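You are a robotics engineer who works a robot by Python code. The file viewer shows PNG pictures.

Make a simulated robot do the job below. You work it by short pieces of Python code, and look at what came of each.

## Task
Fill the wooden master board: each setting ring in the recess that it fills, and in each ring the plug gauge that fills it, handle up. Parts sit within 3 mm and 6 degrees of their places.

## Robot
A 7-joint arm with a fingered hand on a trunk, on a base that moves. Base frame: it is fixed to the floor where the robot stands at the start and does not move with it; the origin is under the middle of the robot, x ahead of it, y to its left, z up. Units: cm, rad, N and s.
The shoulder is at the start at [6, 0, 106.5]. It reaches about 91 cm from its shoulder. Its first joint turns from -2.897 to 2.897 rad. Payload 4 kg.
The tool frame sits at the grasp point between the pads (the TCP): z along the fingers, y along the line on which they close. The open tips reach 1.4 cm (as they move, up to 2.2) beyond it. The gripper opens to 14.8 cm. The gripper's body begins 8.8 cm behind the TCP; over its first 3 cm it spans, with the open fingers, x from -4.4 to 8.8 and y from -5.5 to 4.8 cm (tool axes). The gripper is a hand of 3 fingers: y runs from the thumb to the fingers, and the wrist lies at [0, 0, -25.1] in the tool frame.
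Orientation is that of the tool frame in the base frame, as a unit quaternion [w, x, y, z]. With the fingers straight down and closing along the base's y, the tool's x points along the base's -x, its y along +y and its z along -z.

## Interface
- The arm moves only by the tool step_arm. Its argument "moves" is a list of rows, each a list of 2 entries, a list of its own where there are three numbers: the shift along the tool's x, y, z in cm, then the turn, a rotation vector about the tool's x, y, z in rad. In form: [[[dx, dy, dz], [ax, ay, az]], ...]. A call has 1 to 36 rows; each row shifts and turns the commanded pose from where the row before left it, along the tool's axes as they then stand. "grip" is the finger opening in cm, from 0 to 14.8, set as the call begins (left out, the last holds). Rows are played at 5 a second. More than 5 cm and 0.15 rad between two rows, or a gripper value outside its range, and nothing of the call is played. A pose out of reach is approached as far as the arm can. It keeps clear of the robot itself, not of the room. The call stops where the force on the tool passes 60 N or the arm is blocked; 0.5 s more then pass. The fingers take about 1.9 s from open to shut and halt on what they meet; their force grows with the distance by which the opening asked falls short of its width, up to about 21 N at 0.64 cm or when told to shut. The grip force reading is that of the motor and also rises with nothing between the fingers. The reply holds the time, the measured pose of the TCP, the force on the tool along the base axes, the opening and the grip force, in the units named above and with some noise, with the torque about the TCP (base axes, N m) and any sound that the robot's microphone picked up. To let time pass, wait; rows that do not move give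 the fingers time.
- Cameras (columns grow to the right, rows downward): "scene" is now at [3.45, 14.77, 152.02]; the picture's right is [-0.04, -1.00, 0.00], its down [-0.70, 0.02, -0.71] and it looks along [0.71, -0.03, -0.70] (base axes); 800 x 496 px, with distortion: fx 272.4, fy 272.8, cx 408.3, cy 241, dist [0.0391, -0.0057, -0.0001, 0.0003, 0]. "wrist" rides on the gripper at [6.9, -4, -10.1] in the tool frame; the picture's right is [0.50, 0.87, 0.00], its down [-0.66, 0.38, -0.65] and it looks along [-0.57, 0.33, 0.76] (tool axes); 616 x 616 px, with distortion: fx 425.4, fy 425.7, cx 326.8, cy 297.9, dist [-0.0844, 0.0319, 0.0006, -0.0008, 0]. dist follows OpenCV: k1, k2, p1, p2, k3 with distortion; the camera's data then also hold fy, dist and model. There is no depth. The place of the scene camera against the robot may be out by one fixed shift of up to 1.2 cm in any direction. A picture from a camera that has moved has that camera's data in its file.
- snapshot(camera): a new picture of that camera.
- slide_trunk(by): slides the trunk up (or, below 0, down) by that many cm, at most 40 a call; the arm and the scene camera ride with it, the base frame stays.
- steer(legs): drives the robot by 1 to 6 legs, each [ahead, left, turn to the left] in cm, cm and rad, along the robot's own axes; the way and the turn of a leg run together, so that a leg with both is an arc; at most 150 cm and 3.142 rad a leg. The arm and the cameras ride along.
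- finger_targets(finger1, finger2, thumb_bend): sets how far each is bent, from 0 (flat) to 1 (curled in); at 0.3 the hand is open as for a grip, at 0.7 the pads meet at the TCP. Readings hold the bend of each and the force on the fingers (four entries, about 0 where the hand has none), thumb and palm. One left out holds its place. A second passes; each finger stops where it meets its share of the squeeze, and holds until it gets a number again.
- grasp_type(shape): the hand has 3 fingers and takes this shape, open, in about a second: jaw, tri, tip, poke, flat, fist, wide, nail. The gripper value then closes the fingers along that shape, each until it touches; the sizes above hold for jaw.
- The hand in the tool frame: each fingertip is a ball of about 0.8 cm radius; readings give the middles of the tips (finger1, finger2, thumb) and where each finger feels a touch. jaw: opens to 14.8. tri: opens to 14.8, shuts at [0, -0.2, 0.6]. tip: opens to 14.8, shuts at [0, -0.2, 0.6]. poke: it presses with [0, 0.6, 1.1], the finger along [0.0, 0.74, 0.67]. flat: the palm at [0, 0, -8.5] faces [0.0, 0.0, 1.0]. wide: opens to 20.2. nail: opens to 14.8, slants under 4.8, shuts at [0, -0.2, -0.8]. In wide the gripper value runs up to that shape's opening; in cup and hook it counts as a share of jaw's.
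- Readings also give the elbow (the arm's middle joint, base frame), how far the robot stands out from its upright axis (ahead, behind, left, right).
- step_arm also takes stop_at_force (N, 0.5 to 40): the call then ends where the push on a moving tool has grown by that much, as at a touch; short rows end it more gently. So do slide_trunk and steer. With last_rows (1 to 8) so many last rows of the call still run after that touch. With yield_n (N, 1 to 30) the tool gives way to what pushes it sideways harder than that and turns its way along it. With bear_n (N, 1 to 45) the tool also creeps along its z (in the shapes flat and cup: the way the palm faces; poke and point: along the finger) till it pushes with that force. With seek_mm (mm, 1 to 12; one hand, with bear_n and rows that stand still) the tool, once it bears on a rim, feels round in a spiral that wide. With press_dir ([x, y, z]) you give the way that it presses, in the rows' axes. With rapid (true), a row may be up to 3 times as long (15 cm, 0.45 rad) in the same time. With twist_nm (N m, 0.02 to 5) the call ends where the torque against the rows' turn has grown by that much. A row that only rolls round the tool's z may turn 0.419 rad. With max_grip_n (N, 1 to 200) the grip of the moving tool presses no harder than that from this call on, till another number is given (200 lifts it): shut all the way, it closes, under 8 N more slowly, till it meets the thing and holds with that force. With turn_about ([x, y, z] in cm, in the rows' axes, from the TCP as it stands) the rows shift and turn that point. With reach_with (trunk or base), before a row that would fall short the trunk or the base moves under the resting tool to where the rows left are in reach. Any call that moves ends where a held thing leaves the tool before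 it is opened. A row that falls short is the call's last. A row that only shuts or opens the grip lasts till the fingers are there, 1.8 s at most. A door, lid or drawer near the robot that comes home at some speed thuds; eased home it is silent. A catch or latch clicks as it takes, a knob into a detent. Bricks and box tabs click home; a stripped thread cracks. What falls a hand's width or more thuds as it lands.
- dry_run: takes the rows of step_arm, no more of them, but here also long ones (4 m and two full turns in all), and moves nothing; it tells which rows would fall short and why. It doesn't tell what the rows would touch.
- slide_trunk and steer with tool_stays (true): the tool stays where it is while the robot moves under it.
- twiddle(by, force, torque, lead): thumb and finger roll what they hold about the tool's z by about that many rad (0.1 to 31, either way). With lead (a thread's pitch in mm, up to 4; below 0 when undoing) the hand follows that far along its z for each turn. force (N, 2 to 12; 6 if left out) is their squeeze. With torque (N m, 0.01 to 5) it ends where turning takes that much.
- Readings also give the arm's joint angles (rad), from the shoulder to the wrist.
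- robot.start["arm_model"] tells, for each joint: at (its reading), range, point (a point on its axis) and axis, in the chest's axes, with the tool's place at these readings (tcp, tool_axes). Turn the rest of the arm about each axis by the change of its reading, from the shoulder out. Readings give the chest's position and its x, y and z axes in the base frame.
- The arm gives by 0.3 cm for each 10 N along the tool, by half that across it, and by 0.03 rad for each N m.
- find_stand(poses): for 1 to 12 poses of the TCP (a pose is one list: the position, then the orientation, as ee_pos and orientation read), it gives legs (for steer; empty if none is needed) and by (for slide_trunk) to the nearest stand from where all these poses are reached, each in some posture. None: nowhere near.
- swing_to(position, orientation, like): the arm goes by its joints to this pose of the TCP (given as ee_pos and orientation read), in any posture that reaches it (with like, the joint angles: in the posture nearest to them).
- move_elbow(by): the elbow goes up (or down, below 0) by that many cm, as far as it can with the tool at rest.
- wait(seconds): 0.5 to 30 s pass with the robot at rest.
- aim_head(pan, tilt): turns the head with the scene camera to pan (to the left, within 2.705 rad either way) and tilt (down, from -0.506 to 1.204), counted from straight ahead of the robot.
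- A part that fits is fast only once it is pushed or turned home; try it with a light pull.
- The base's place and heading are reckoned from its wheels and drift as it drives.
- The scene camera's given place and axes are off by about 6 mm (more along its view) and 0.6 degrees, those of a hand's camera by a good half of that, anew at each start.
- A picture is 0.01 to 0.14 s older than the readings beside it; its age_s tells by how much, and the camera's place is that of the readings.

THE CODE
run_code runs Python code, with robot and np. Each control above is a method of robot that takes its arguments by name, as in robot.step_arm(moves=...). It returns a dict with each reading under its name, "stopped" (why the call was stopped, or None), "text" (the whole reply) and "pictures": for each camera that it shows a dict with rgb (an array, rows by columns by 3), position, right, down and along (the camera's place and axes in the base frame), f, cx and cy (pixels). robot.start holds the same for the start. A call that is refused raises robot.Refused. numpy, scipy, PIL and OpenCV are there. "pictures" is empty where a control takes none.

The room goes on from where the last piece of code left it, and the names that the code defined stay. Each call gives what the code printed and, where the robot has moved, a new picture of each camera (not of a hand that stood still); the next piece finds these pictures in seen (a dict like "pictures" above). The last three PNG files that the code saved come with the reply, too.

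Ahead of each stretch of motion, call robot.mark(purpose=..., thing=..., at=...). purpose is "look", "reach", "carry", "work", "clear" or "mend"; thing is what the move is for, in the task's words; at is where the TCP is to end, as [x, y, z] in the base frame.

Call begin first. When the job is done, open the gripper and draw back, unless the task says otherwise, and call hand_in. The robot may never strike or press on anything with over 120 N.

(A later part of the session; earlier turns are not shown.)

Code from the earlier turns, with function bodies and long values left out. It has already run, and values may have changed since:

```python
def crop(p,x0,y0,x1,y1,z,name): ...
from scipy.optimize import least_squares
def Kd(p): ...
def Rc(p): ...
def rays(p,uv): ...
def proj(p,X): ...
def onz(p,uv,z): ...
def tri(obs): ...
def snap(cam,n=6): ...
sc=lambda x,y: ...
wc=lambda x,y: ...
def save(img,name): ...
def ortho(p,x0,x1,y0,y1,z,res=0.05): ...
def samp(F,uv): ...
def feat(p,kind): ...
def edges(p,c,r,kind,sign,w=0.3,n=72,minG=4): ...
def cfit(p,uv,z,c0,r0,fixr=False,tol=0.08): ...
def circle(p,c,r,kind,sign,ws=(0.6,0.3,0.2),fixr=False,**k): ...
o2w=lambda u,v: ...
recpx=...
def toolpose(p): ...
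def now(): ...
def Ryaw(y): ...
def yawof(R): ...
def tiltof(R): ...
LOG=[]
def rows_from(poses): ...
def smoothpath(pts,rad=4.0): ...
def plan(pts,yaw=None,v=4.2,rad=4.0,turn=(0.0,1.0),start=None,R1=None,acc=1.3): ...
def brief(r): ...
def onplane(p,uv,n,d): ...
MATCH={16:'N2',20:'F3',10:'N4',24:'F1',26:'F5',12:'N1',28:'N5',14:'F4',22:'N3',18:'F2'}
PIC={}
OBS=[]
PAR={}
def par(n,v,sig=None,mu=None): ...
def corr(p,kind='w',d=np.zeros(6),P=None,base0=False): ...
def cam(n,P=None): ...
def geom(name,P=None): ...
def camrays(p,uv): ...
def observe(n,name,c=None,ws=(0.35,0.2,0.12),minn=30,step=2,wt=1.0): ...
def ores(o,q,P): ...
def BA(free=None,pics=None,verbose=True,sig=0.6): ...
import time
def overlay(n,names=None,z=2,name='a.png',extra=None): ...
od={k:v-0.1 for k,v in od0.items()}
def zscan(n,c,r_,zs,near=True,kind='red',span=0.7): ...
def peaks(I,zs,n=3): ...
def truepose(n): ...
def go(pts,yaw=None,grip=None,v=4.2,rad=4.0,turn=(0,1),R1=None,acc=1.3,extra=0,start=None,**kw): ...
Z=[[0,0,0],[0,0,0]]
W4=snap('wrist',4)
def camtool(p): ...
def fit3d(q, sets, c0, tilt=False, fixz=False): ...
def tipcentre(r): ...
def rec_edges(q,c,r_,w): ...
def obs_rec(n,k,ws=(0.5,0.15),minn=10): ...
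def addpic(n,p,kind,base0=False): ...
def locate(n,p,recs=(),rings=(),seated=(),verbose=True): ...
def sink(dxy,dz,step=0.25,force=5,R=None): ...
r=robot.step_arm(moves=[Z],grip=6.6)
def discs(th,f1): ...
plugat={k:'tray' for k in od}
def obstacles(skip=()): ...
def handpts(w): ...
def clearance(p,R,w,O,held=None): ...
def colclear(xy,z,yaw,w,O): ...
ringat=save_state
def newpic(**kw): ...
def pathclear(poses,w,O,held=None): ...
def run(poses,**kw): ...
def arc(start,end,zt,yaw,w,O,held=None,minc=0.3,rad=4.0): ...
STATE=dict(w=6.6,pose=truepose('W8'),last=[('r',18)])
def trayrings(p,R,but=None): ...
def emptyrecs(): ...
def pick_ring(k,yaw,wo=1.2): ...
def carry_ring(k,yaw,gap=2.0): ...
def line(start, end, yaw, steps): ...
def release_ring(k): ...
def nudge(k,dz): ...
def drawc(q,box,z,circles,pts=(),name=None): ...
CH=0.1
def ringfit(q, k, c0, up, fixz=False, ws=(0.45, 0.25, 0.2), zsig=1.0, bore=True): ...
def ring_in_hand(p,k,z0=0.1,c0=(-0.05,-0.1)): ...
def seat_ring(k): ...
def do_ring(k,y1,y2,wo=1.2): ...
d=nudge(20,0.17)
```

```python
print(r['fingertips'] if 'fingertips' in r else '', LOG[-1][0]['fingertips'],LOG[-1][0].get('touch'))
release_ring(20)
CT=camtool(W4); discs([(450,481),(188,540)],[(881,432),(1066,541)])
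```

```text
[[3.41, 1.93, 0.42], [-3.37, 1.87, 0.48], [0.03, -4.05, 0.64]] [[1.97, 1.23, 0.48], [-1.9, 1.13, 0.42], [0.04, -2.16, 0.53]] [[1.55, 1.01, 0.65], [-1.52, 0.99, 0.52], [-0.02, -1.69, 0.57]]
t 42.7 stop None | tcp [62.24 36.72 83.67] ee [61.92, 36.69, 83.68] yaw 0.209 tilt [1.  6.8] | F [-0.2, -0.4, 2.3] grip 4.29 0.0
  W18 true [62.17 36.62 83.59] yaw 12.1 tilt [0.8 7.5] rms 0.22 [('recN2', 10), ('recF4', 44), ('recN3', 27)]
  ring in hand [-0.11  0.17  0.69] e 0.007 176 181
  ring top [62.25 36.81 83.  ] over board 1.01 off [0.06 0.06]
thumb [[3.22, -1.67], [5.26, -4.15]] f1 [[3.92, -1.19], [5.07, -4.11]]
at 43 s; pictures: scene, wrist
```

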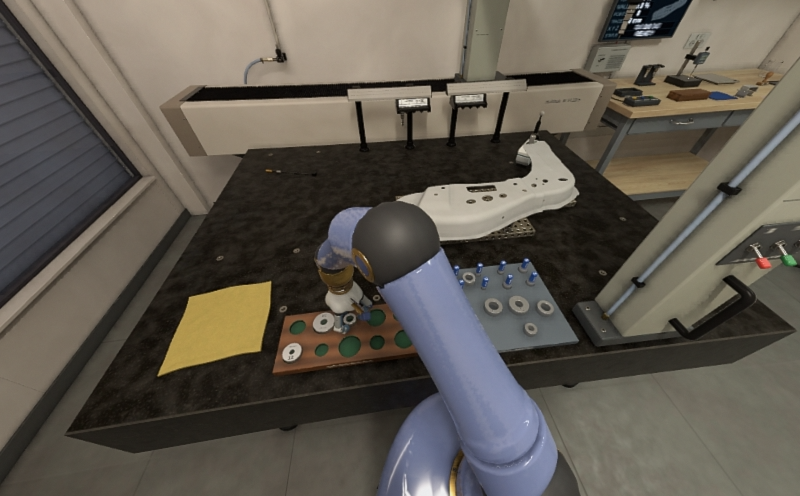

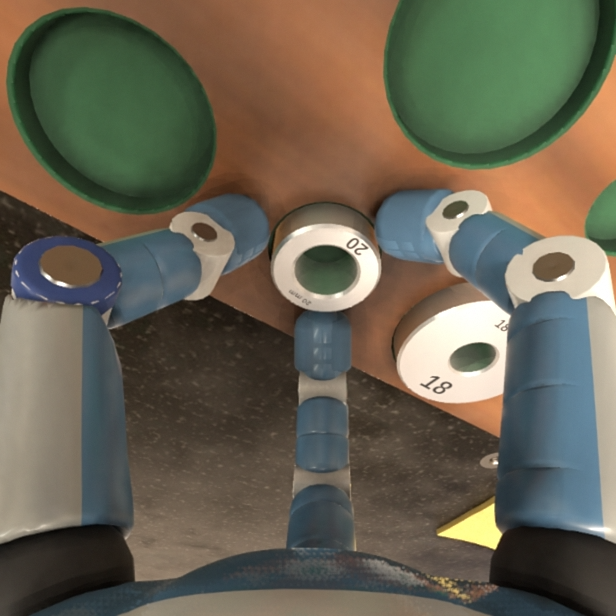

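```python
def handpts(w):
    rt=w/2+0.75; ws=[1,3.2,5.5,7.3,14.8]
    rd=np.interp(w,ws,[2.6,3.55,4.6,5.4,7.8]); zd=np.interp(w,ws,[-1.2,-1.35,-1.45,-1.55,-1.85]); rm=np.interp(w,ws,[4.4,5.15,5.9,6.4,6.6]); zm=np.interp(w,ws,[-3.7,-4.1,-4.4,-4.6,-4.7])
    ch=np.array([(rt,0.55),(rd,zd),(rm,zm),(4,-9)]); S=np.vstack([np.linspace(ch[i],ch[i+1],6) for i in range(3)])
    return np.vstack([np.c_[S[:,0]*np.cos(a),S[:,0]*np.sin(a),S[:,1]] for a in np.radians([30,150,270])])
def pick_ring(k,yaw,wo=1.2,zh=87.6,zt=89.0):
    yaw=np.radians(yaw); xy=PAR['r%d'%k]
    c=colclear(xy,83.55,yaw,od[k]+wo-0.1,obstacles([('r',k)])); print('pick clearance',c); assert c[0]>0.3
    robot.mark(purpose="reach",thing="setting ring %d"%k,at=[*xy.round(1),83.6])
    poses=arc(STATE['pose'],np.r_[xy,zh],zt,yaw,STATE['w'],obstacles(STATE['last']))
    run(poses)
    n,W,p,R=newpic(rings=trayrings(*now()))
    f=circle(cam(n),np.r_[xy,PAR['zr']],od[k]/2,'red',-1,ws=(0.3,0.12),fixr=True)
    print('  ring seen at',f['c'],f['n'],'map',xy)
    assert f['n']>30 and np.linalg.norm(f['c'][:2]-xy)<0.3
    STATE.update(pose=(p,R),last=[])
    tgt=np.r_[f['c'][:2]-(Ryaw(yaw)@[-0.05,-0.08,0])[:2],PAR['zr'][0]+0.1+(0.24 if od[k]<4.3 else 0.18)]
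    run(plan([tgt],yaw,v=2.0,start=(p,R)),grip=od[k]+wo)
    W=snap('wrist',2); h=ring_in_hand(W,k,z0=0.25)
    assert -0.1<h[2]<0.42 and np.hypot(*h[:2])<0.5, h
    r=robot.step_arm(moves=[Z,Z],grip=max(0,od[k]-1.4)); brief(r); print('  ',r['finger forces'],r.get('touch'))
    assert abs(r['grip_width']-(od[k]-0.3))<0.35
    ringat[k]='hand'; STATE.update(w=od[k],pose=(tgt,now()[1]),last=[])
def seat_ring(k):
    p,R=STATE['pose']; h=STATE['h']; yaw=STATE['yaw']; xy=PAR[MATCH[k]]
    end=np.r_[xy-(Ryaw(yaw)@h)[:2]-[0.04,0],PAR['zb'][0]+1.55]
    r=run(line((p,R),end,yaw,[.45,.5,.5,.45,.35,.25,.2]),stop_at_force=7)
    n,W,p,R=newpic(recs=emptyrecs()); h=ring_in_hand(W,k,z0=h[2]); b=p+R@(h+[0,0,1.9])
    print('  bottom',b,'recess',xy,'depth %.2f'%(PAR['zb'][0]-b[2]))
    STATE.update(pose=(p,R),h=h,n=n,off=np.linalg.norm(b[:2]-xy))
    return PAR['zb'][0]-b[2]
def do_ring(k,y1,y2,wo=1.2,**kw):
    pick_ring(k,y1,wo,**kw); carry_ring(k,y2); d=seat_ring(k)
    if d>0.26 or (d>0.15 and STATE['off']<0.09): release_ring(k)
    else: print('NOT IN')
do_ring(16,18,18)
```

```text
pick clearance (1.81, 'r22')
  path rows 16 top 89.0 clear (2.01, 'r18')
t 46.2 stop None | tcp [ 56.81 -12.62  87.67] ee [56.63, -12.49, 87.62] yaw 0.310 tilt [-0.4 -0.6] | F [0.4, -0.2, -0.5] grip 4.2 0.1
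  W19 true [ 56.74 -12.74  87.76] yaw 17.7 tilt [-1.   1.2] rms 0.52 [('ro16', 34), ('ro10', 35), ('ro24', 27), ('ro26', 26), ('ro28', 21), ('ro22', 29)]
  ring seen at [ 57.01 -12.54  83.29] 65 map [ 57.01 -12.54]
t 47.3 stop None | tcp [ 56.97 -12.38  83.51] ee [56.8, -12.3, 83.53] yaw 0.309 tilt [-0.4 -2.2] | F [0.0, -0.3, -0.8] grip 4.28 0.1
  ring in hand [-0.06 -0.08  0.44] e 0.005 174 179
Traceback (most recent call last):
  File "code33", line 37, in <module>
    do_ring(16,18,18)
    ~~~~~~~^^^^^^^^^^
  File "code33", line 34, in do_ring
    pick_ring(k,y1,wo,**kw); carry_ring(k,y2); d=seat_ring(k)
    ~~~~~~~~~^^^^^^^^^^^^^^
  File "code33", line 21, in pick_ring
    assert -0.1<h[2]<0.42 and np.hypot(*h[:2])<0.5, h
           ^^^^^^^^^^^^^^^^^^^^^^^^^^^^^^^^^^^^^^^
AssertionError: [-0.06 -0.08  0.44]
at 47 s; pictures: scene, wrist
```

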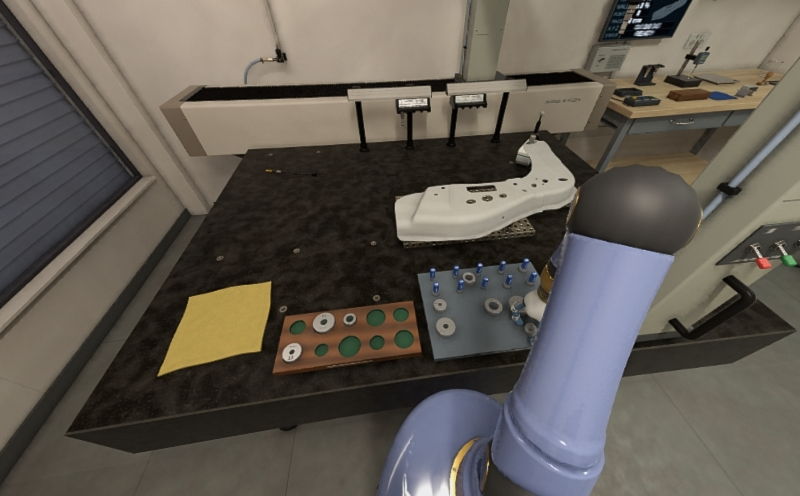

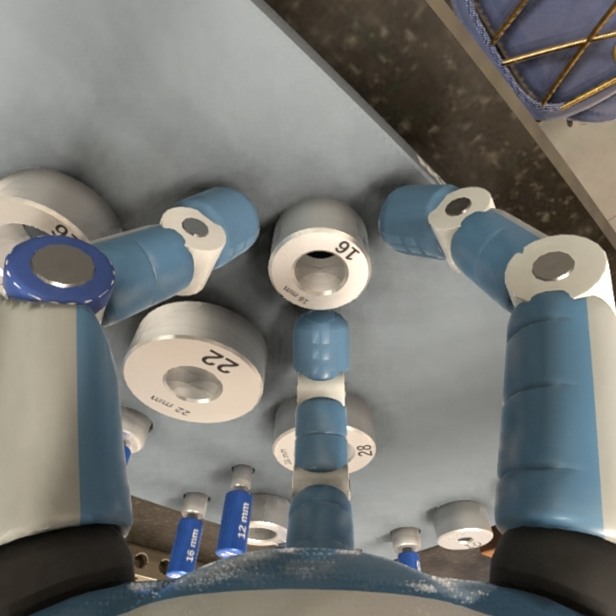

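```python
def close_ring(k,h,pos):
    want=0.27 if od[k]<4.3 else 0.22
    dz=h[2]-want if abs(h[2]-want)>0.09 else 0
    r=robot.step_arm(moves=[[[0,0,float(dz)],[0,0,0]],Z,Z] if dz else [Z,Z],grip=max(0,od[k]-1.4)); brief(r); print('  ',r['finger forces'],r.get('touch'))
    assert abs(r['grip_width']-(od[k]-0.3))<0.35 and r['grasp_force']>8
    ringat[k]='hand'; STATE.update(w=od[k],pose=(pos-[0,0,dz],now()[1]),last=[])
def pick_ring(k,yaw,wo=1.2,zh=87.6,zt=89.0):
    yaw=np.radians(yaw); xy=PAR['r%d'%k]
    c=colclear(xy,83.55,yaw,od[k]+wo-0.1,obstacles([('r',k)])); print('pick clearance',c); assert c[0]>0.3
    robot.mark(purpose="reach",thing="setting ring %d"%k,at=[*xy.round(1),83.6])
    poses=arc(STATE['pose'],np.r_[xy,zh],zt,yaw,STATE['w'],obstacles(STATE['last']))
    run(poses)
    n,W,p,R=newpic(rings=trayrings(*now()))
    f=circle(cam(n),np.r_[xy,PAR['zr']],od[k]/2,'red',-1,ws=(0.3,0.12),fixr=True)
    print('  ring seen at',f['c'],f['n'],'map',xy)
    assert f['n']>30 and np.linalg.norm(f['c'][:2]-xy)<0.3
    STATE.update(pose=(p,R),last=[])
    tgt=np.r_[f['c'][:2]-(Ryaw(yaw)@[-0.05,-0.08,0])[:2],PAR['zr'][0]+(0.28 if od[k]<4.3 else 0.23)]
    run(plan([tgt],yaw,v=2.0,start=(p,R)),grip=od[k]+wo)
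    W=snap('wrist',2); h=ring_in_hand(W,k,z0=0.25)
    assert -0.2<h[2]<0.6 and np.hypot(*h[:2])<0.5, h
    close_ring(k,h,tgt)
def rest_ring(k,y2):
    carry_ring(k,y2); d=seat_ring(k)
    if d>0.26 or (d>0.15 and STATE['off']<0.09): release_ring(k)
    else: print('NOT IN')
def do_ring(k,y1,y2,wo=1.2,**kw):
    pick_ring(k,y1,wo,**kw); rest_ring(k,y2)
close_ring(16,np.array([-0.06,-0.08,0.44]),np.r_[PAR['r16'],83.72]); rest_ring(16,18)
```

```text
t 48.3 stop None | tcp [ 56.88 -12.41  83.36] ee [56.68, -12.37, 83.31] yaw 0.311 tilt [ 0.8 -2.6] | F [0.4, -0.4, 0.1] grip 2.92 20.9
   [18.7, 18.7, 0.0, 0.0, 18.1, 0.0] [[1.44, 0.81, 0.44], [-1.3, 0.77, 0.5], [-0.03, -1.66, 0.52]]
place clearance (1.63, 'r18')
  path rows 18 top 89.5 clear (2.06, 'r22')
t 52.3 stop None | tcp [53.89 43.74 86.02] ee [53.92, 43.61, 85.95] yaw 0.316 tilt [ 2.6 -4.6] | F [0.1, 0.0, -1.0] grip 2.93 20.9
   [18.4, 19.5, 0.0, 0.1, 17.5, 0.0]
  W20 true [53.99 43.64 85.97] yaw 18.1 tilt [ 1.3 -4.2] rms 0.22 [('recN2', 22), ('recF1', 26), ('recN3', 34)]
  ring in hand [-0.1  -0.07  0.02] e 0.005 179 181
  bottom [54.11 43.6  84.05] recess [54.25 43.26]
t 54.0 stop None | tcp [54.09 43.24 83.6 ] ee [54.0, 43.39, 83.71] yaw 0.317 tilt [ 4.6 -1.7] | F [2.9, -0.6, 0.8] grip 2.94 21.0
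  W21 true [54.11 43.29 83.59] yaw 18.2 tilt [ 4.9 -0.2] rms 0.13 [('recF1', 26), ('recN3', 33)]
  ring in hand [-0.1  -0.05  0.02] e 0.006 180 181
  bottom [54.24 43.27 81.67] recess [54.25 43.26] depth 0.32
t 55.5 stop None | tcp [54.04 43.25 83.58] ee [53.95, 43.39, 83.69] yaw 0.317 tilt [ 4.1 -1.5] | F [0.1, -0.2, 2.8] grip 3.91 0.0
  W22 true [54.05 43.29 83.56] yaw 18.2 tilt [4.5 0.2] rms 0.13 [('recF1', 27), ('recN3', 32)]
  ring in hand [-0.16 -0.06  0.65] e 0.005 175 181
  ring top [54.22 43.29 83.01] over board 1.01 off [-0.03  0.03]
at 56 s; pictures: scene, wrist
```

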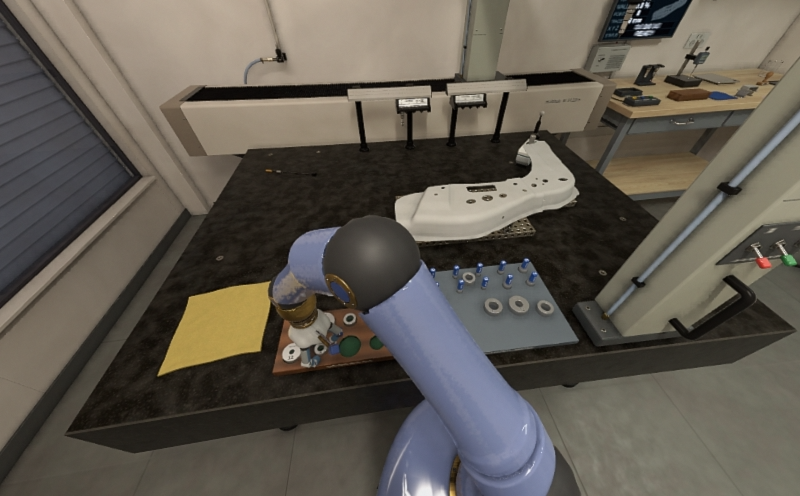

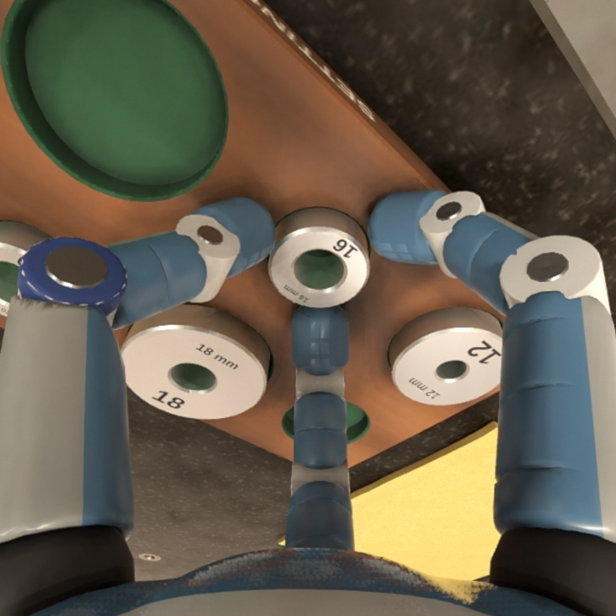

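```python
def ores(o,q,P):
    c,r_,_=geom(o['name'],P); R=np.array([q['right'],q['down'],q['along']]).T
    d=o['rc']@R.T
    def rad(z):
        X=q['position']+d*((z-q['position'][2])/d[:,2])[:,None]; return np.linalg.norm(X[:,:2]-c[:2],axis=1)
    a=rad(c[2])-r_
    if o.get('mix'):
        b=rad(c[2]+CH)-(r_+(CH if o['name'][0][1]=='i' else -CH)); a=np.where(np.abs(b)<np.abs(a),b,a)
    return a/o['s']
def obs_ring(n,k,t,ws):
    q=cam(n); c,r_,_=geom((t+'o',k))
    if (c-q['position'])@q['along']<5: return
    u=proj(q,c)[0]
    if not(-30<u[0]<646 and -30<u[1]<560): return
    f=ringfit(q,k,c,1,fixz=True,ws=ws)
    if f is None or f[2]<70 or np.linalg.norm(f[0]-c)>0.6: return
    for nm,r_,sg,nn,wt in ((t+'o',od[k]/2-0.03,-1,48,1),(t+'i',k/20+0.02,1,24,0.7)):
        uv=edges(q,f[0],r_,'red',sg,0.18,n=nn)
        OBS[:]=[o for o in OBS if not(o['n']==n and o['name']==(nm,k))]
        if len(uv)<6: continue
        o=dict(n=n,name=(nm,k),uv=uv,rc=camrays(q,uv),s=np.linalg.norm(c-q['position'])/q['f']/wt,mix=True)
        P=dict(PAR); P[t+str(k)]=f[0][:2]; ok=np.abs(ores(o,q,P)*o['s'])<0.05
        if ok.sum()>=6: o['uv']=uv[ok]; o['rc']=o['rc'][ok]; OBS.append(o)
    return f
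def locate(n,p,recs=(),rings=(),seated=(),verbose=True):
    addpic(n,p,'w')
    for it in range(2):
        for k in recs: obs_rec(n,k,ws=(0.5,0.15) if it==0 else (0.15,))
        for k in rings: obs_ring(n,k,'r',(0.45,0.2) if it==0 else (0.2,))
        for k in seated: obs_ring(n,k,'s',(0.45,0.2) if it==0 else (0.2,))
        if not any(o['n']==n for o in OBS): print('no landmarks'); break
        SD=BA(free=['d'+n],pics=[n],verbose=False)
    return truepose(n)
def seatedrings(): return [k for k in od if ringat[k]=='board' and plugat[k]!='board']
_newpic=newpic
def newpic(**kw):
    if 'recs' in kw: kw.setdefault('seated',seatedrings())
    return _newpic(**kw)
def seat_ring(k):
    p,R=STATE['pose']; h=STATE['h']; yaw=STATE['yaw']; xy=PAR[MATCH[k]]
    end=np.r_[xy-(Ryaw(yaw)@h)[:2]-[0.04,0],PAR['zb'][0]+1.58]
    r=run(line((p,R),end,yaw,[.45,.5,.5,.45,.35,.25,.2]),stop_at_force=7)
    n,W,p,R=newpic(recs=emptyrecs()); h=ring_in_hand(W,k,z0=h[2]); b=p+R@(h+[0,0,1.9])
    print('  bottom',b,'recess',xy,'depth %.2f'%(PAR['zb'][0]-b[2]))
    STATE.update(pose=(p,R),h=h,n=n,off=np.linalg.norm(b[:2]-xy))
    return PAR['zb'][0]-b[2]
for n,ks in (('W22',(16,18,12)),('W18',(20,18)),('W13',(12,)),('W8',(18,))):
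    for k in ks: f=obs_ring(n,k,'s',(0.3,0.2)); print(n,k,f, PAR['s%d'%k])
do_ring(22,24,20,wo=1.1)
```

```text
W22 16 (array([54.23, 43.29, 82.9 ]), 0.005302878295490698, 174, 181) [54.22 43.29]
W22 18 (array([61.67, 43.85, 82.9 ]), 0.011600615817500382, 139, 181) [61.62 43.82]
W22 12 (array([53.68, 50.41, 82.9 ]), 0.011054354792233045, 144, 181) [53.69 50.35]
W18 20 (array([62.25, 36.81, 82.9 ]), 0.006232187106201437, 177, 181) [62.25 36.81]
W18 18 (array([61.63, 43.89, 82.9 ]), 0.011816202708286871, 130, 143) [61.62 43.82]
W13 12 (array([53.69, 50.35, 82.9 ]), 0.006116022393261922, 179, 181) [53.69 50.35]
W8 18 (array([61.62, 43.82, 82.9 ]), 0.004902236005226879, 180, 181) [61.62 43.82]
pick clearance (1.18, 'r26')
  path rows 18 top 89.0 clear (1.86, 'r18')
t 59.7 stop None | tcp [ 64.34 -11.98  87.53] ee [64.32, -11.97, 87.47] yaw 0.409 tilt [-7.5  4.2] | F [-0.2, 0.4, -0.4] grip 3.76 0.0
  W23 true [ 64.34 -12.1   87.59] yaw 23.4 tilt [-8.2  5.2] rms 0.32 [('ro26', 29), ('ri26', 16), ('ro28', 48), ('ri28', 24), ('ro22', 36), ('ri22', 24)]
  ring seen at [ 64.58 -11.89  83.29] 48 map [ 64.59 -11.88]
t 61.0 stop None | tcp [ 64.6  -11.6   83.46] ee [64.44, -11.72, 83.36] yaw 0.428 tilt [ 4.9 -3. ] | F [0.5, 0.0, 0.3] grip 6.65 0.1
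  ring in hand [-0.02 -0.05  0.17] e 0.005 176 181
t 62.6 stop None | tcp [ 64.59 -11.6   83.39] ee [64.61, -11.76, 83.41] yaw 0.428 tilt [ 6.1 -1.4] | F [0.2, -0.3, -0.7] grip 5.15 20.7
   [18.0, 17.8, 0.1, 0.0, 18.6, 0.0] [[2.4, 1.36, 0.48], [-2.34, 1.32, 0.5], [-0.1, -2.83, 0.57]]
place clearance (2.06, 'r18')
  path rows 17 top 89.5 clear (1.38, 'r28')
t 66.6 stop None | tcp [54.93 36.59 86.17] ee [54.8, 36.58, 86.13] yaw 0.345 tilt [-0.6 -3.4] | F [0.0, -1.0, -4.0] grip 5.16 20.9
   [16.2, 18.9, 0.1, 0.1, 19.8, 0.0]
  W24 true [55.01 36.48 86.08] yaw 19.8 tilt [1.2 0.7] rms 0.36 [('recN4', 35), ('recF1', 48), ('recF4', 16), ('recN3', 25), ('so16', 47), ('si16', 24), ('so20', 46), ('si20', 24), ('so18', 33)]
  ring in hand [-0.14 -0.09  0.13] e 0.007 176 181
  bottom [55.18 36.45 84.05] recess [54.86 36.11]
t 68.3 stop None | tcp [54.53 36.14 83.92] ee [54.49, 36.14, 83.88] yaw 0.347 tilt [-4.  -6.1] | F [0.3, 0.6, 2.0] grip 5.22 20.5
  W25 true [54.62 36.1  83.79] yaw 19.9 tilt [0.5 0.5] rms 0.37 [('recN4', 48), ('recF1', 48), ('recF4', 8), ('so16', 48), ('si16', 24), ('so20', 48), ('si20', 24), ('so18', 36)]
  ring in hand [-0.18 -0.08  0.18] e 0.009 165 181
  bottom [54.82 36.09 81.71] recess [54.86 36.11] depth 0.29
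t 71.0 stop None | tcp [54.53 36.17 83.95] ee [54.5, 36.17, 83.9] yaw 0.346 tilt [-3.4 -4.1] | F [0.1, -1.5, -0.3] grip 6.06 0.1
  W26 true [54.63 36.12 83.79] yaw 19.9 tilt [1.1 2.1] rms 0.37 [('recN4', 46), ('recF1', 48), ('recF4', 8), ('so16', 48), ('si16', 24), ('so20', 48), ('si20', 24), ('so18', 36)]
  ring in hand [ 0.58 -0.63 -0.26] e 0.019 73 122
  ring top [54.3  35.33 84.15] over board 2.15 off [-0.57 -0.78]
at 71 s; pictures: scene, wrist
```

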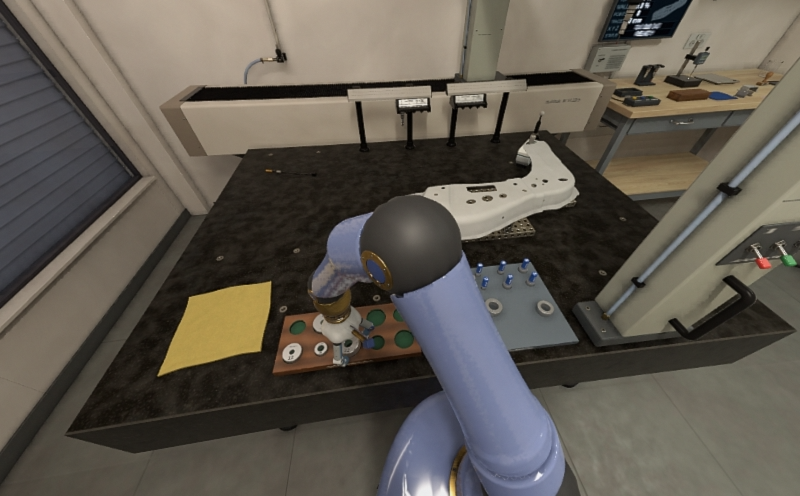

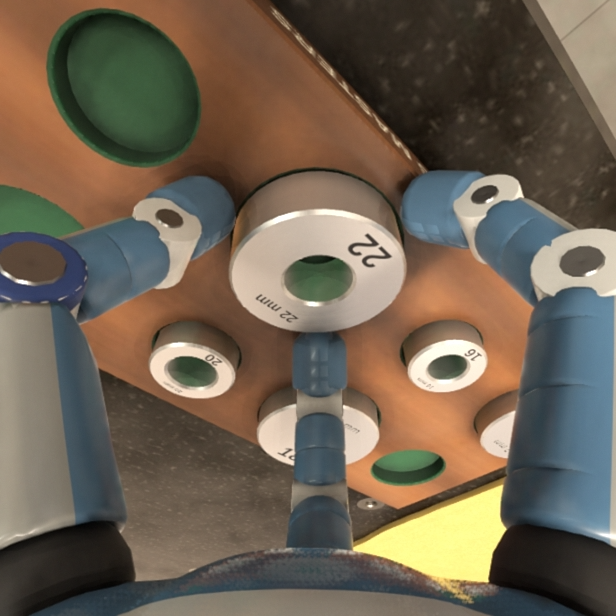

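```python
ringat[22]='hand'; del PAR['s22']
t=time.time(); SD=BA(); print(time.time()-t)
for k in recpx: print(k,PAR[k])
def ringfit_t(q,k,c0,n0,ws=(0.5,0.3,0.2)):
    c=np.array(c0,float); t=np.array(n0,float)
    def frame(t):
        n=np.array([t[0],t[1],1.]); n/=np.linalg.norm(n); a=np.cross([0,1,0],n); a/=np.linalg.norm(a); return np.c_[a,np.cross(n,a),n]
    for w in ws:
        B=frame(t); ql=dict(q); ql['position']=B.T@(q['position']-c); ql['right'],ql['down'],ql['along']=(B.T@Rc(q)).T
        uo=edges(ql,[0,0,0],od[k]/2-0.03,'red',-1,w,n=120); ui=edges(ql,[0,0,0],k/20+0.02,'red',1,min(w,0.3),n=60)
        D=[(rays(q,uo),od[k]/2,-1),(rays(q,ui),k/20,1)]
        def f(v,mix):
            n=frame(v[3:])[:,2]; out=[]
            for d,r_,s_ in D:
                def rad(cc):
                    X=q['position']+d*(((cc-q['position'])@n)/(d@n))[:,None]; return np.linalg.norm(X-cc,axis=1)
                a=rad(v[:3])-r_; b=rad(v[:3]+CH*n)-(r_+s_*CH); out.append(np.where((np.abs(b)<np.abs(a))&mix,b,a))
            return np.concatenate(out)
        v=least_squares(f,np.r_[c,t],loss='cauchy',f_scale=0.04,args=(False,)).x
        s_=least_squares(f,v,loss='cauchy',f_scale=0.012,args=(True,)); c,t=s_.x[:3],s_.x[3:]
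    return c,t,np.median(np.abs(s_.fun))
for n,c0,t0 in (('W24',[55.18,36.45,85.95],[0,0]),('W25',[54.82,36.09,83.6],[0,0]),('W26',[55.1,36.3,83.35],[0.1,0.08])):
    c,t,e=ringfit_t(cam(n),22,c0,t0); nn=np.r_[t,1]/np.linalg.norm(np.r_[t,1]); print(n,c,np.degrees(t),e,'bottom',c-1.9*nn,truepose(n)[0])
crop(PIC['W25']['p'],200,150,440,350,5,'a.png'); crop(PIC['W26']['p'],200,150,440,350,5,'b.png')
```

```text
S0 rms 0.20 664 [-0.01 -0.01 -0.01] [ 0.08  0.31 -0.18]
S1 rms 0.17 697 [0.01 0.   0.01] [-0.04 -0.33  0.16]
W0 rms 0.15 900 [0.11 0.05 0.22] [ 0.45 -0.36 -0.24]
W1 rms 0.20 664 [ 0.02 -0.04 -0.03] [-1.18  0.97 -1.42]
W10 rms 0.13 87 [ 0.02 -0.01 -0.03] [ 0.46 -0.07 -0.4 ]
W11 rms 0.11 85 [ 0.01 -0.05  0.05] [ 0.78 -0.84  0.51]
W12 rms 0.11 89 [0.14 0.03 0.06] [ 1.59 -1.31  0.91]
W13 rms 0.15 162 [-0.   -0.03 -0.03] [ 1.36 -1.18  0.7 ]
W14 rms 0.47 173 [-0.   -0.26  0.11] [-0.79  0.03  0.55]
W15 rms 0.11 119 [-0.06  0.01 -0.14] [-0.16  0.08  1.03]
W16 rms 0.12 90 [-0.07 -0.04 -0.06] [0.38 0.03 0.51]
W17 rms 0.11 88 [-0.08 -0.04 -0.03] [ 0.03 -0.09  0.61]
W18 rms 0.18 208 [-0.07 -0.03 -0.06] [-0.09  0.03  0.28]
W19 rms 0.52 172 [-0.03 -0.07  0.06] [-0.15  1.7  -1.36]
W2 rms 0.32 479 [ 0.01  0.09 -0.  ] [-1.45  2.01  0.57]
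W20 rms 0.13 82 [ 0.06 -0.03 -0.01] [-0.85  0.65  0.77]
W21 rms 0.12 59 [-0.    0.12  0.02] [-0.11  0.01  0.28]
W22 rms 0.21 263 [-0.01  0.12  0.01] [ 0.51  0.34 -0.17]
W23 rms 0.27 177 [ 0.05 -0.06  0.02] [0.15 0.65 0.77]
W24 rms 0.19 298 [ 0.05 -0.05  0.01] [ 0.46  0.9  -0.21]
W25 rms 0.19 284 [ 0.06  0.02 -0.04] [ 2.18 -2.14 -0.95]
W26 rms 0.19 282 [ 0.07  0.02 -0.07] [ 1.8  -1.91 -0.83]
W3 rms 0.81 327 [-0.04  0.01  0.  ] [-1.74  2.38 -0.26]
W4 rms 0.68 208 [-0.01  0.02 -0.05] [-1.17  2.66 -0.27]
W5 rms 0.09 140 [-0.01  0.07 -0.12] [-0.26 -0.47 -1.08]
W6 rms 0.12 137 [-0.09  0.08  0.09] [ 2.12 -1.43  0.27]
W7 rms 0.11 113 [ 0.01  0.11 -0.04] [ 1.07 -0.41 -0.61]
W8 rms 0.17 188 [-0.09  0.05  0.02] [ 0.24 -1.65 -0.46]
W9 rms 0.69 111 [-0.01 -0.08  0.02] [-3.23 -0.4   0.25]
wT [0.121, 0.126, 0.02] +- [0.039, 0.039, 0.132]
wR [-0.0042, -0.0016, 0.0042] +- [0.0005, 0.0009, 0.001]
sT [-0.916, -0.356, -0.192] +- [0.197, 0.185, 0.197]
sR [0.0086, 0.0001, 0.01] +- [0.0027, 0.0022, 0.0014]
base0 [0.3199, 0.128, -0.0005] +- [0.099, 0.1216, 0.0014]
zr [83.285] +- [0.136]
zb [81.996] +- [0.135]
dod [-0.093] +- [0.004]
did [-0.026] +- [0.003]
cl [0.184] +- [0.004]
zs [82.985] +- [0.135]
7.326942443847656
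F1 [60.97 51.17]
F2 [61.6  44.01]
F3 [62.23 36.85]
F4 [62.86 29.69]
F5 [63.52 22.49]
N1 [53.61 50.53]
N2 [54.25 43.37]
N3 [54.87 36.21]
N4 [55.5  29.05]
N5 [56.11 21.85]
W24 [55.14 36.51 86.07] [0.45 0.15] 0.005285951633338892 bottom [55.12 36.51 84.17] [54.99 36.55 86.18]
W25 [54.74 36.11 83.82] [1.14 0.74] 0.004098795509470787 bottom [54.7  36.09 81.92] [54.59 36.17 83.88]
W26 [54.96 36.4  83.4 ] [3.44 8.9 ] 0.005513926757257481 bottom [54.85 36.11 81.53] [54.6  36.19 83.88]
at 71 s; pictures: a.png, b.png
```

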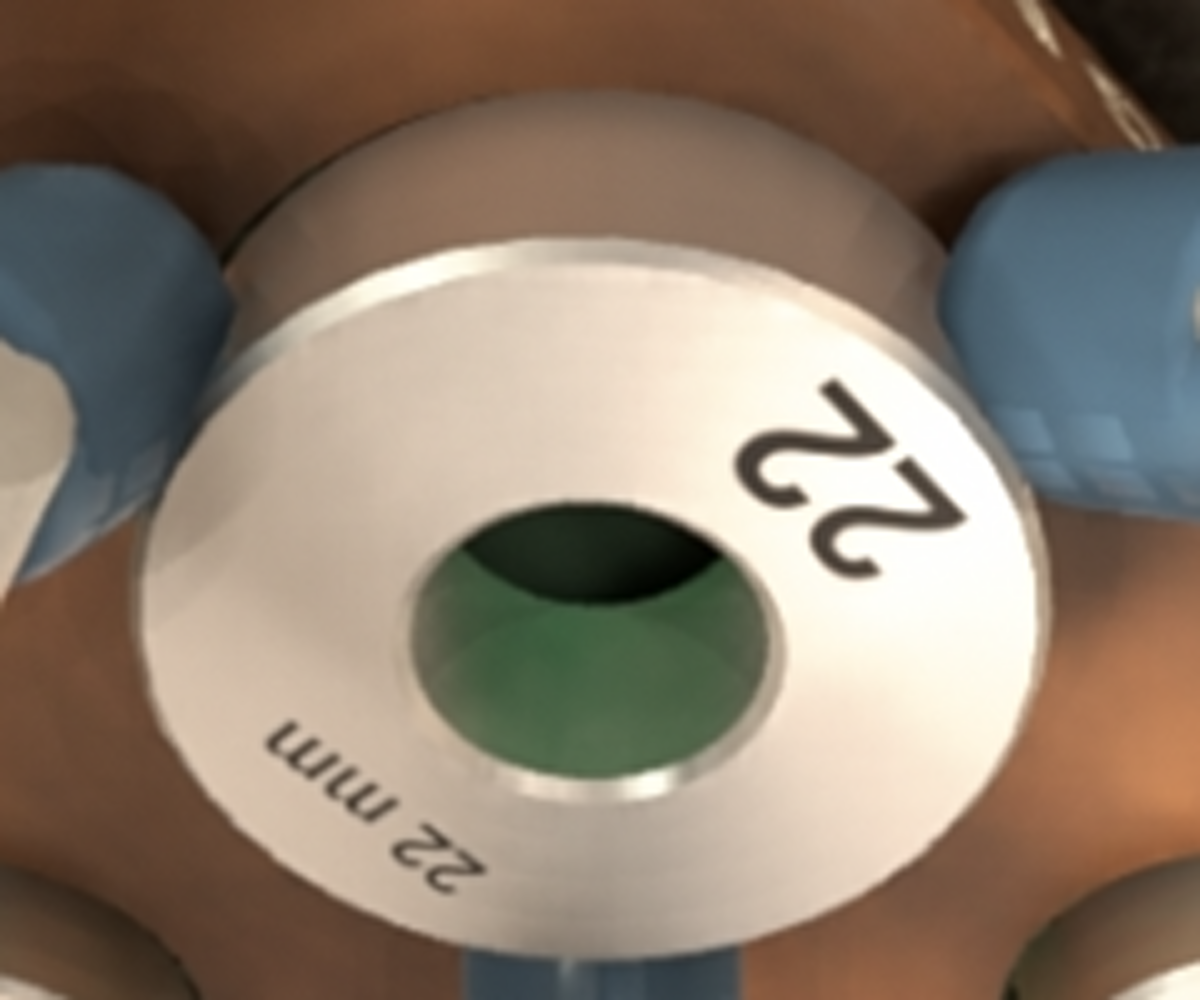

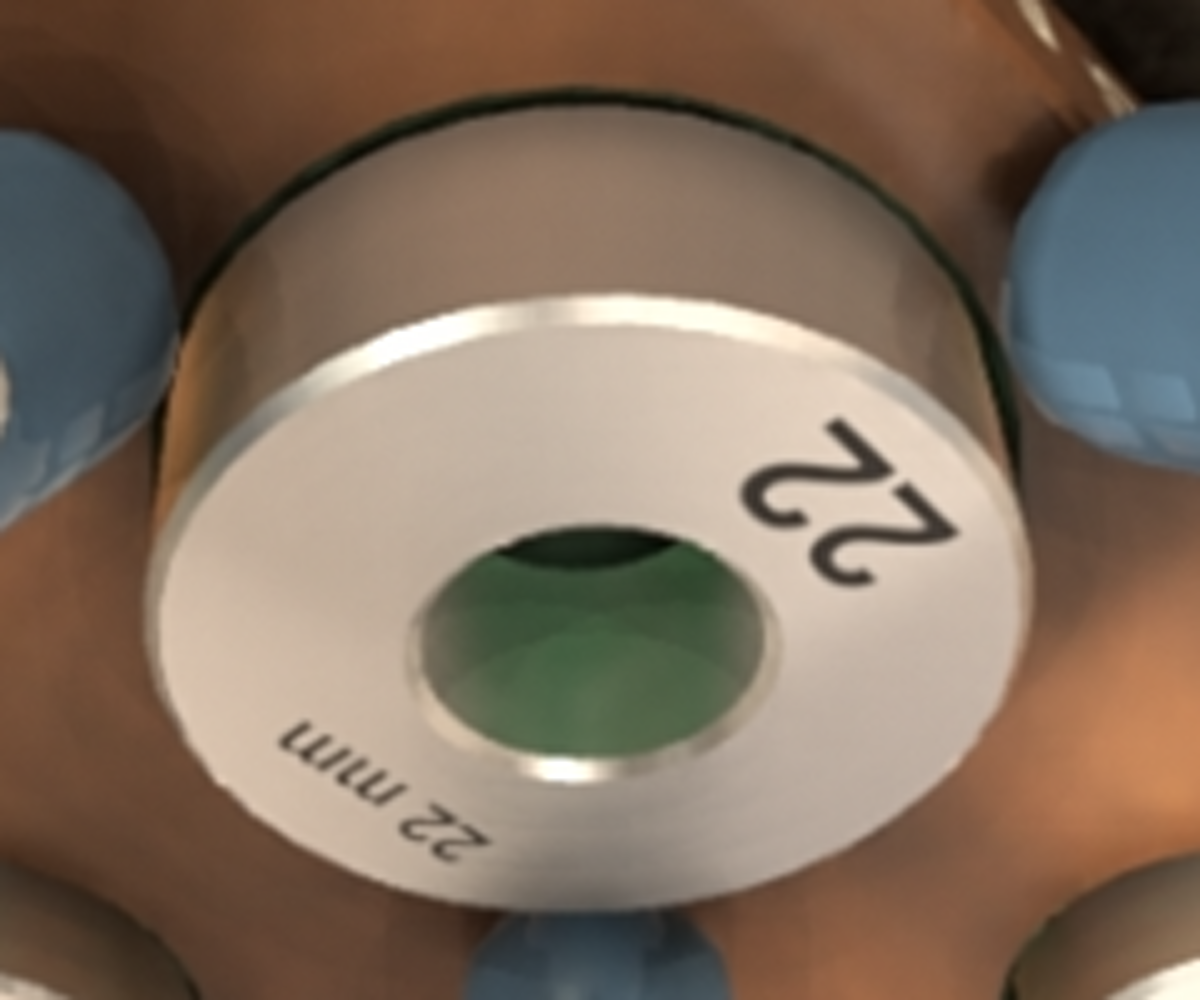

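```python
p,R=truepose('W26')
c22=np.array([54.93,36.33])
robot.mark(purpose="mend",thing="setting ring 22",at=[54.9,36.3,84.7])
poses=plan([[p[0],p[1],86.0],[*c22,86.3]],np.radians(-19),v=1.2,rad=1.0,turn=(0.45,1),start=(p,R))
print(len(poses),pathclear(poses,6.1,obstacles()))
run(poses)
R=now()[1]
rows=[[(R.T@np.array(d)).tolist(),[0,0,0]] for d in ([0,0,0],[0,0,-0.2],[0,0,-0.25],[0,0,-0.25],[0,0,-0.2],[0.01,0.03,-0.15],[0.015,0.04,-0.15],[0.015,0.04,-0.15],[0.01,0.03,-0.15],[0,0,-0.15],[0,0,-0.15])]
r=robot.step_arm(moves=rows,grip=2.6,stop_at_force=8); brief(r); print(r['finger forces'],r.get('touch'))
n,W,p,R=newpic(recs=emptyrecs())
```

```text
10 (2.23, 'r20')
t 73.1 stop None | tcp [54.93 36.23 86.15] ee [54.91, 36.26, 86.2] yaw -0.329 tilt [-2.9  0.7] | F [-0.1, 0.1, 0.6] grip 6.42 0.0
t 76.9 stop stopped in row 11: the force on the tool changed by as much as was asked; the commanded pose now lies on the row's line, as far along as the tool got | tcp [54.93 36.42 84.89] ee [54.94, 36.39, 84.83] yaw -0.325 tilt [-2.1  0.6] | F [-0.7, -0.1, 4.2] grip 2.41 0.0
[0.7, 2.3, 0.0, 0.1, 0.8, 0.0] [[1.61, 1.1, 1.51], [-1.65, 0.98, 1.49], [-0.07, -2.37, 1.46]]
  W27 true [55.02 36.47 84.83] yaw -18.7 tilt [-0.9 -0.2] rms 0.22 [('recN4', 35), ('recF5', 6), ('recF4', 21), ('so20', 26), ('si20', 12), ('so18', 33), ('si18', 23)]
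at 77 s; pictures: scene, wrist
```

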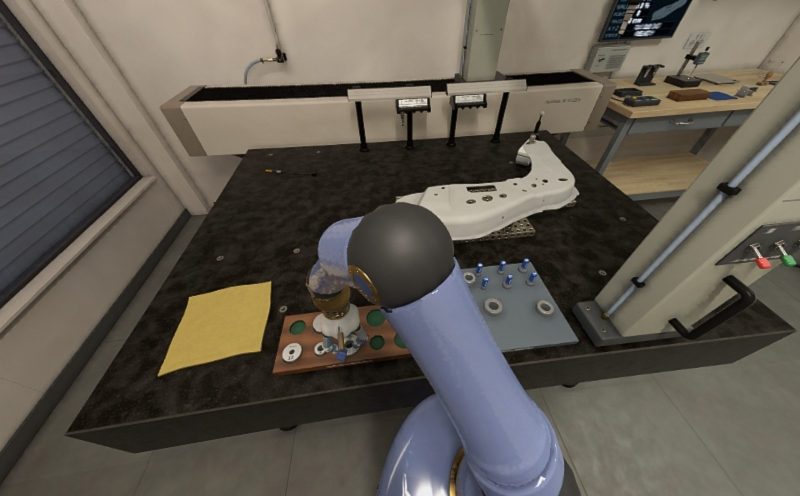

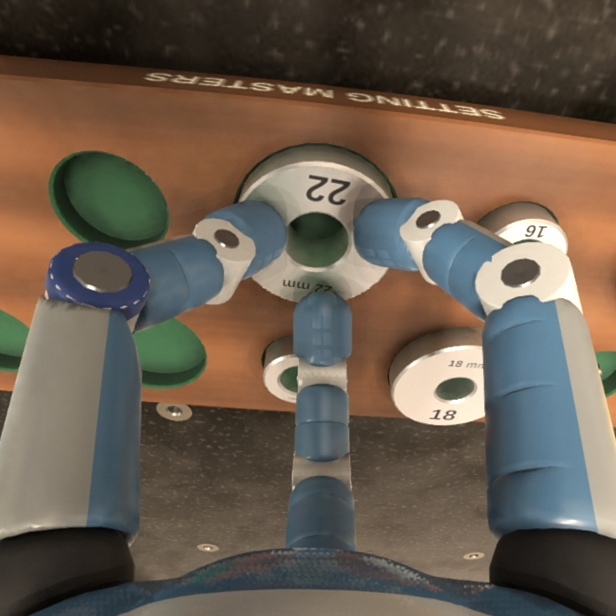

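```python
q=cam('W27')
for z0 in (82.95,83.25):
    c,t,e=ringfit_t(q,22,[54.9,36.25,z0],[0,0],ws=(0.3,0.2)); print(c,np.degrees(t),e)
print(PAR['N3'])
drawc(q,(220,130,420,320),6,[(np.r_[PAR['N3'],82.95],2.8,(0,255,255)),(np.r_[PAR['N3'],82.95],1.1,(0,255,255)),(np.r_[PAR['N3'],82.0],2.94,(255,255,0))],name='a.png')
for n,k in (('W22',16),('W18',20),('W13',12),('W8',18),('W27',18),('W24',16),('W24',20)):
    c,t,e=ringfit_t(cam(n),k,np.r_[PAR['s%d'%k],82.95],[0,0],ws=(0.3,0.2)); print(n,k,c,np.degrees(t),round(e,3),c[:2]-PAR[MATCH[k]])
```

```text
[54.93 36.21 82.93] [-0.39 -0.03] 0.00673138145687846
[54.93 36.21 82.94] [-0.36 -0.03] 0.006589753958433531
[54.87 36.21]
W22 16 [54.19 43.37 82.97] [-0.12  0.19] 0.005 [-0.06  0.  ]
W18 20 [62.23 36.88 82.98] [-0.31  0.4 ] 0.005 [0.   0.03]
W13 12 [53.64 50.45 82.98] [-0.2   0.01] 0.006 [ 0.02 -0.08]
W8 18 [61.61 43.92 82.98] [-0.1   0.02] 0.005 [ 0.   -0.08]
W27 18 [61.67 43.96 82.95] [-0.54 -0.44] 0.011 [ 0.07 -0.05]
W24 16 [54.18 43.35 83.01] [-0.18 -0.2 ] 0.009 [-0.07 -0.02]
W24 20 [62.23 36.89 82.98] [-0.14 -0.09] 0.009 [0.01 0.04]
at 77 s; pictures: a.png
```

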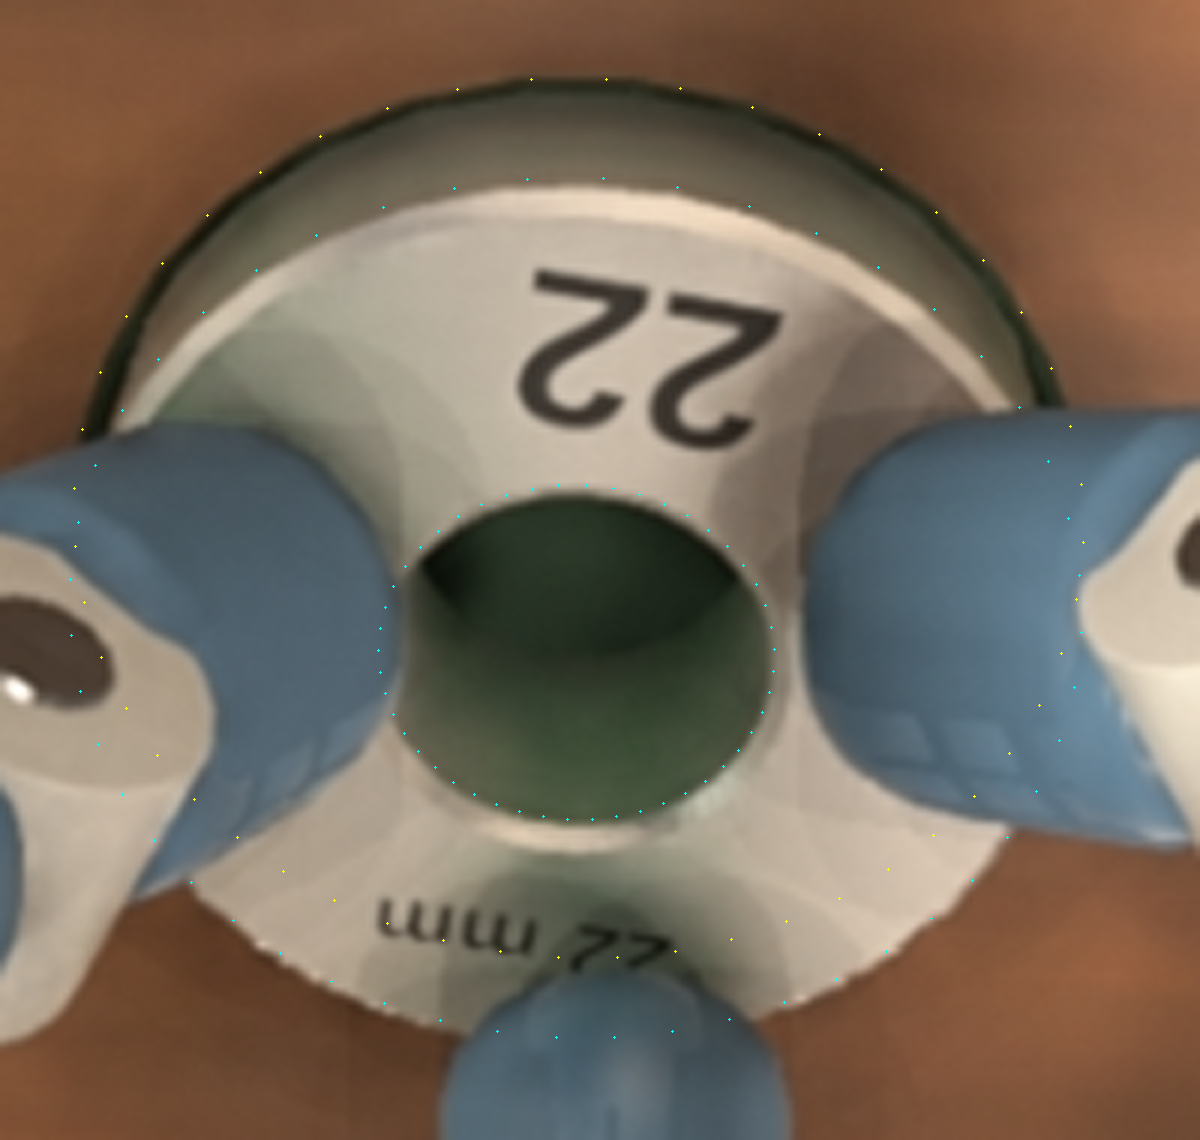

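```python
ringat[22]='board'; par('s22',[54.93,36.21])
def ring_state(n,k,hz=0.1):
    p,R=truepose(n); c,t,e=ringfit_t(cam(n),k,p+R@[-0.08,-0.08,hz],[0,0],ws=(0.45,0.25,0.2))
    nn=np.r_[t,1]/np.linalg.norm(np.r_[t,1]); b=c-1.9*nn
    print('  ring top-edge',c,'tilt',np.degrees(t),'e %.3f'%e,'in hand',R.T@(c-p),'bottom off',b[:2]-PAR[MATCH[k]],'depth %.2f'%(PAR['zb'][0]-b[2]))
    return c,t,b
def carry_ring(k,yaw,gap=1.8):
    yaw=np.radians(yaw); xy=PAR[MATCH[k]]
    c=colclear(xy,83.6,yaw,od[k]+0.6,obstacles()); print('place clearance',c); assert c[0]>0.3
    robot.mark(purpose="carry",thing="setting ring %d"%k,at=[*xy.round(1),83.6])
    end=np.r_[xy-(Ryaw(yaw)@[-0.1,-0.08,0])[:2]-[0,0.2],PAR['zb'][0]+2.05+gap+0.25]
    poses=arc(STATE['pose'],end,89.5,yaw,od[k],obstacles(),held=(od[k]/2,2.1))
    r=run(poses); print('  ',r['finger forces'])
    n,W,p,R=newpic(recs=emptyrecs()); c,t,b=ring_state(n,k)
    assert np.degrees(np.linalg.norm(t))<2.5
    STATE.update(pose=(p,R),hb=R.T@(b-p),h=R.T@(c-p),n=n,yaw=yaw,F0=r['wrist_force'][2])
def seat_ring(k):
    p,R=STATE['pose']; yaw=STATE['yaw']; xy=PAR[MATCH[k]]
    end=np.r_[xy-(Ryaw(yaw)@STATE['hb'])[:2],PAR['zb'][0]+1.64]
    r=run(line((p,R),end,yaw,[.45,.5,.45,.4,.3,.2,.15]),stop_at_force=7)
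    n,W,p,R=newpic(recs=emptyrecs()); c,t,b=ring_state(n,k,STATE['h'][2])
    STATE.update(pose=(p,R),hb=R.T@(b-p),h=R.T@(c-p),n=n)
    d=PAR['zb'][0]-b[2]; off=np.linalg.norm(b[:2]-xy)
    return (d>0.3 and off<0.13) or (d>0.17 and off<0.09)
def nudge(k,dz):
    p,R=STATE['pose']; b=p+R@STATE['hb']; d=np.r_[PAR[MATCH[k]]-b[:2],0]
    r=robot.step_arm(moves=[[(R.T@d).tolist(),[0,0,0]],[[0,0,dz],[0,0,0]]],stop_at_force=6); brief(r)
    n,W,p,R=newpic(recs=emptyrecs()); c,t,b=ring_state(n,k,STATE['h'][2])
    STATE.update(pose=(p,R),hb=R.T@(b-p),h=R.T@(c-p),n=n)
    d=PAR['zb'][0]-b[2]; off=np.linalg.norm(b[:2]-PAR[MATCH[k]])
    return (d>0.3 and off<0.13) or (d>0.17 and off<0.09)
def release_ring(k):
    p,R=STATE['pose']
    robot.mark(purpose="clear",thing="setting ring %d"%k,at=[*p[:2].round(1),88])
    r=robot.step_arm(moves=[Z],grip=od[k]+0.7); brief(r)
    n,W,p,R=newpic(recs=emptyrecs()); c,t,b=ring_state(n,k,0.65)
    STATE.update(pose=(p,R),w=od[k]+0.7,last=[('r',k)],n=n)
    assert abs(c[2]-PAR['zs'][0])<0.12 and np.degrees(np.linalg.norm(t))<1.5,'not seated'
    ringat[k]='board'; par('s%d'%k,c[:2]); obs_ring(n,k,'s',(0.2,))
def rest_ring(k,y2):
    carry_ring(k,y2)
    if seat_ring(k): release_ring(k)
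    else: print('NOT IN')
STATE.update(pose=truepose('W27'),w=2.6,last=[('r',22)])
do_ring(14,15,10)
```

```text
pick clearance (1.56, 'r10')
  path rows 11 top 89.0 clear (2.6, 'r14')
t 79.5 stop None | tcp [58.4  10.16 87.68] ee [58.22, 10.14, 87.6] yaw 0.254 tilt [-3.9  1.7] | F [-0.2, 0.4, 0.3] grip 2.45 0.1
  W28 true [58.36 10.21 87.58] yaw 14.5 tilt [-4.   1.7] rms 0.20 [('ro10', 39), ('ri10', 24), ('ro14', 31), ('ri14', 24)]
  ring seen at [58.55 10.34 83.28] 41 map [58.55 10.35]
t 80.7 stop None | tcp [58.59 10.4  83.48] ee [58.51, 10.44, 83.44] yaw 0.262 tilt [ 2.9 -0.1] | F [-0.1, 0.1, 0.0] grip 6.56 0.1
  ring in hand [-0.   -0.07  0.13] e 0.005 180 181
t 82.5 stop None | tcp [58.61 10.4  83.47] ee [58.53, 10.44, 83.44] yaw 0.262 tilt [ 3.6 -0. ] | F [0.1, -0.3, -0.7] grip 4.99 20.3
   [18.1, 17.0, 0.0, 0.0, 17.4, 0.0] [[2.28, 1.4, 0.52], [-2.25, 1.3, 0.6], [0.01, -2.71, 0.48]]
place clearance (2.73, 'r22')
  path rows 10 top 89.5 clear (1.81, 'r10')
t 85.1 stop None | tcp [62.83 29.69 86.  ] ee [62.74, 29.69, 86.03] yaw 0.184 tilt [-2.6 -1.1] | F [1.0, -0.5, -3.1] grip 4.99 20.5
   [18.3, 16.8, 0.0, 0.0, 16.6, 0.1]
  W29 true [62.82 29.69 86.07] yaw 10.5 tilt [-3.6 -3.5] rms 0.27 [('recN4', 30), ('recF5', 48), ('recF4', 20), ('so20', 47), ('si20', 24)]
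  ring top-edge [62.89 29.62 86.02] tilt [0.06 0.47] e 0.004 in hand [-0.06 -0.08  0.04] bottom off [ 0.03 -0.08] depth -2.13
t 86.9 stop None | tcp [62.81 29.74 83.78] ee [62.63, 29.69, 83.76] yaw 0.174 tilt [-0.  -0.6] | F [2.4, -0.8, 1.3] grip 5.0 21.3
  W30 true [62.72 29.75 83.78] yaw 9.9 tilt [-1.9 -2.2] rms 0.31 [('recN4', 32), ('recF5', 48), ('so20', 42), ('si20', 24)]
  ring top-edge [62.83 29.68 83.75] tilt [0.77 0.39] e 0.004 in hand [-0.1  -0.09  0.03] bottom off [-0.05 -0.01] depth 0.14
NOT IN
at 87 s; pictures: scene, wrist
```

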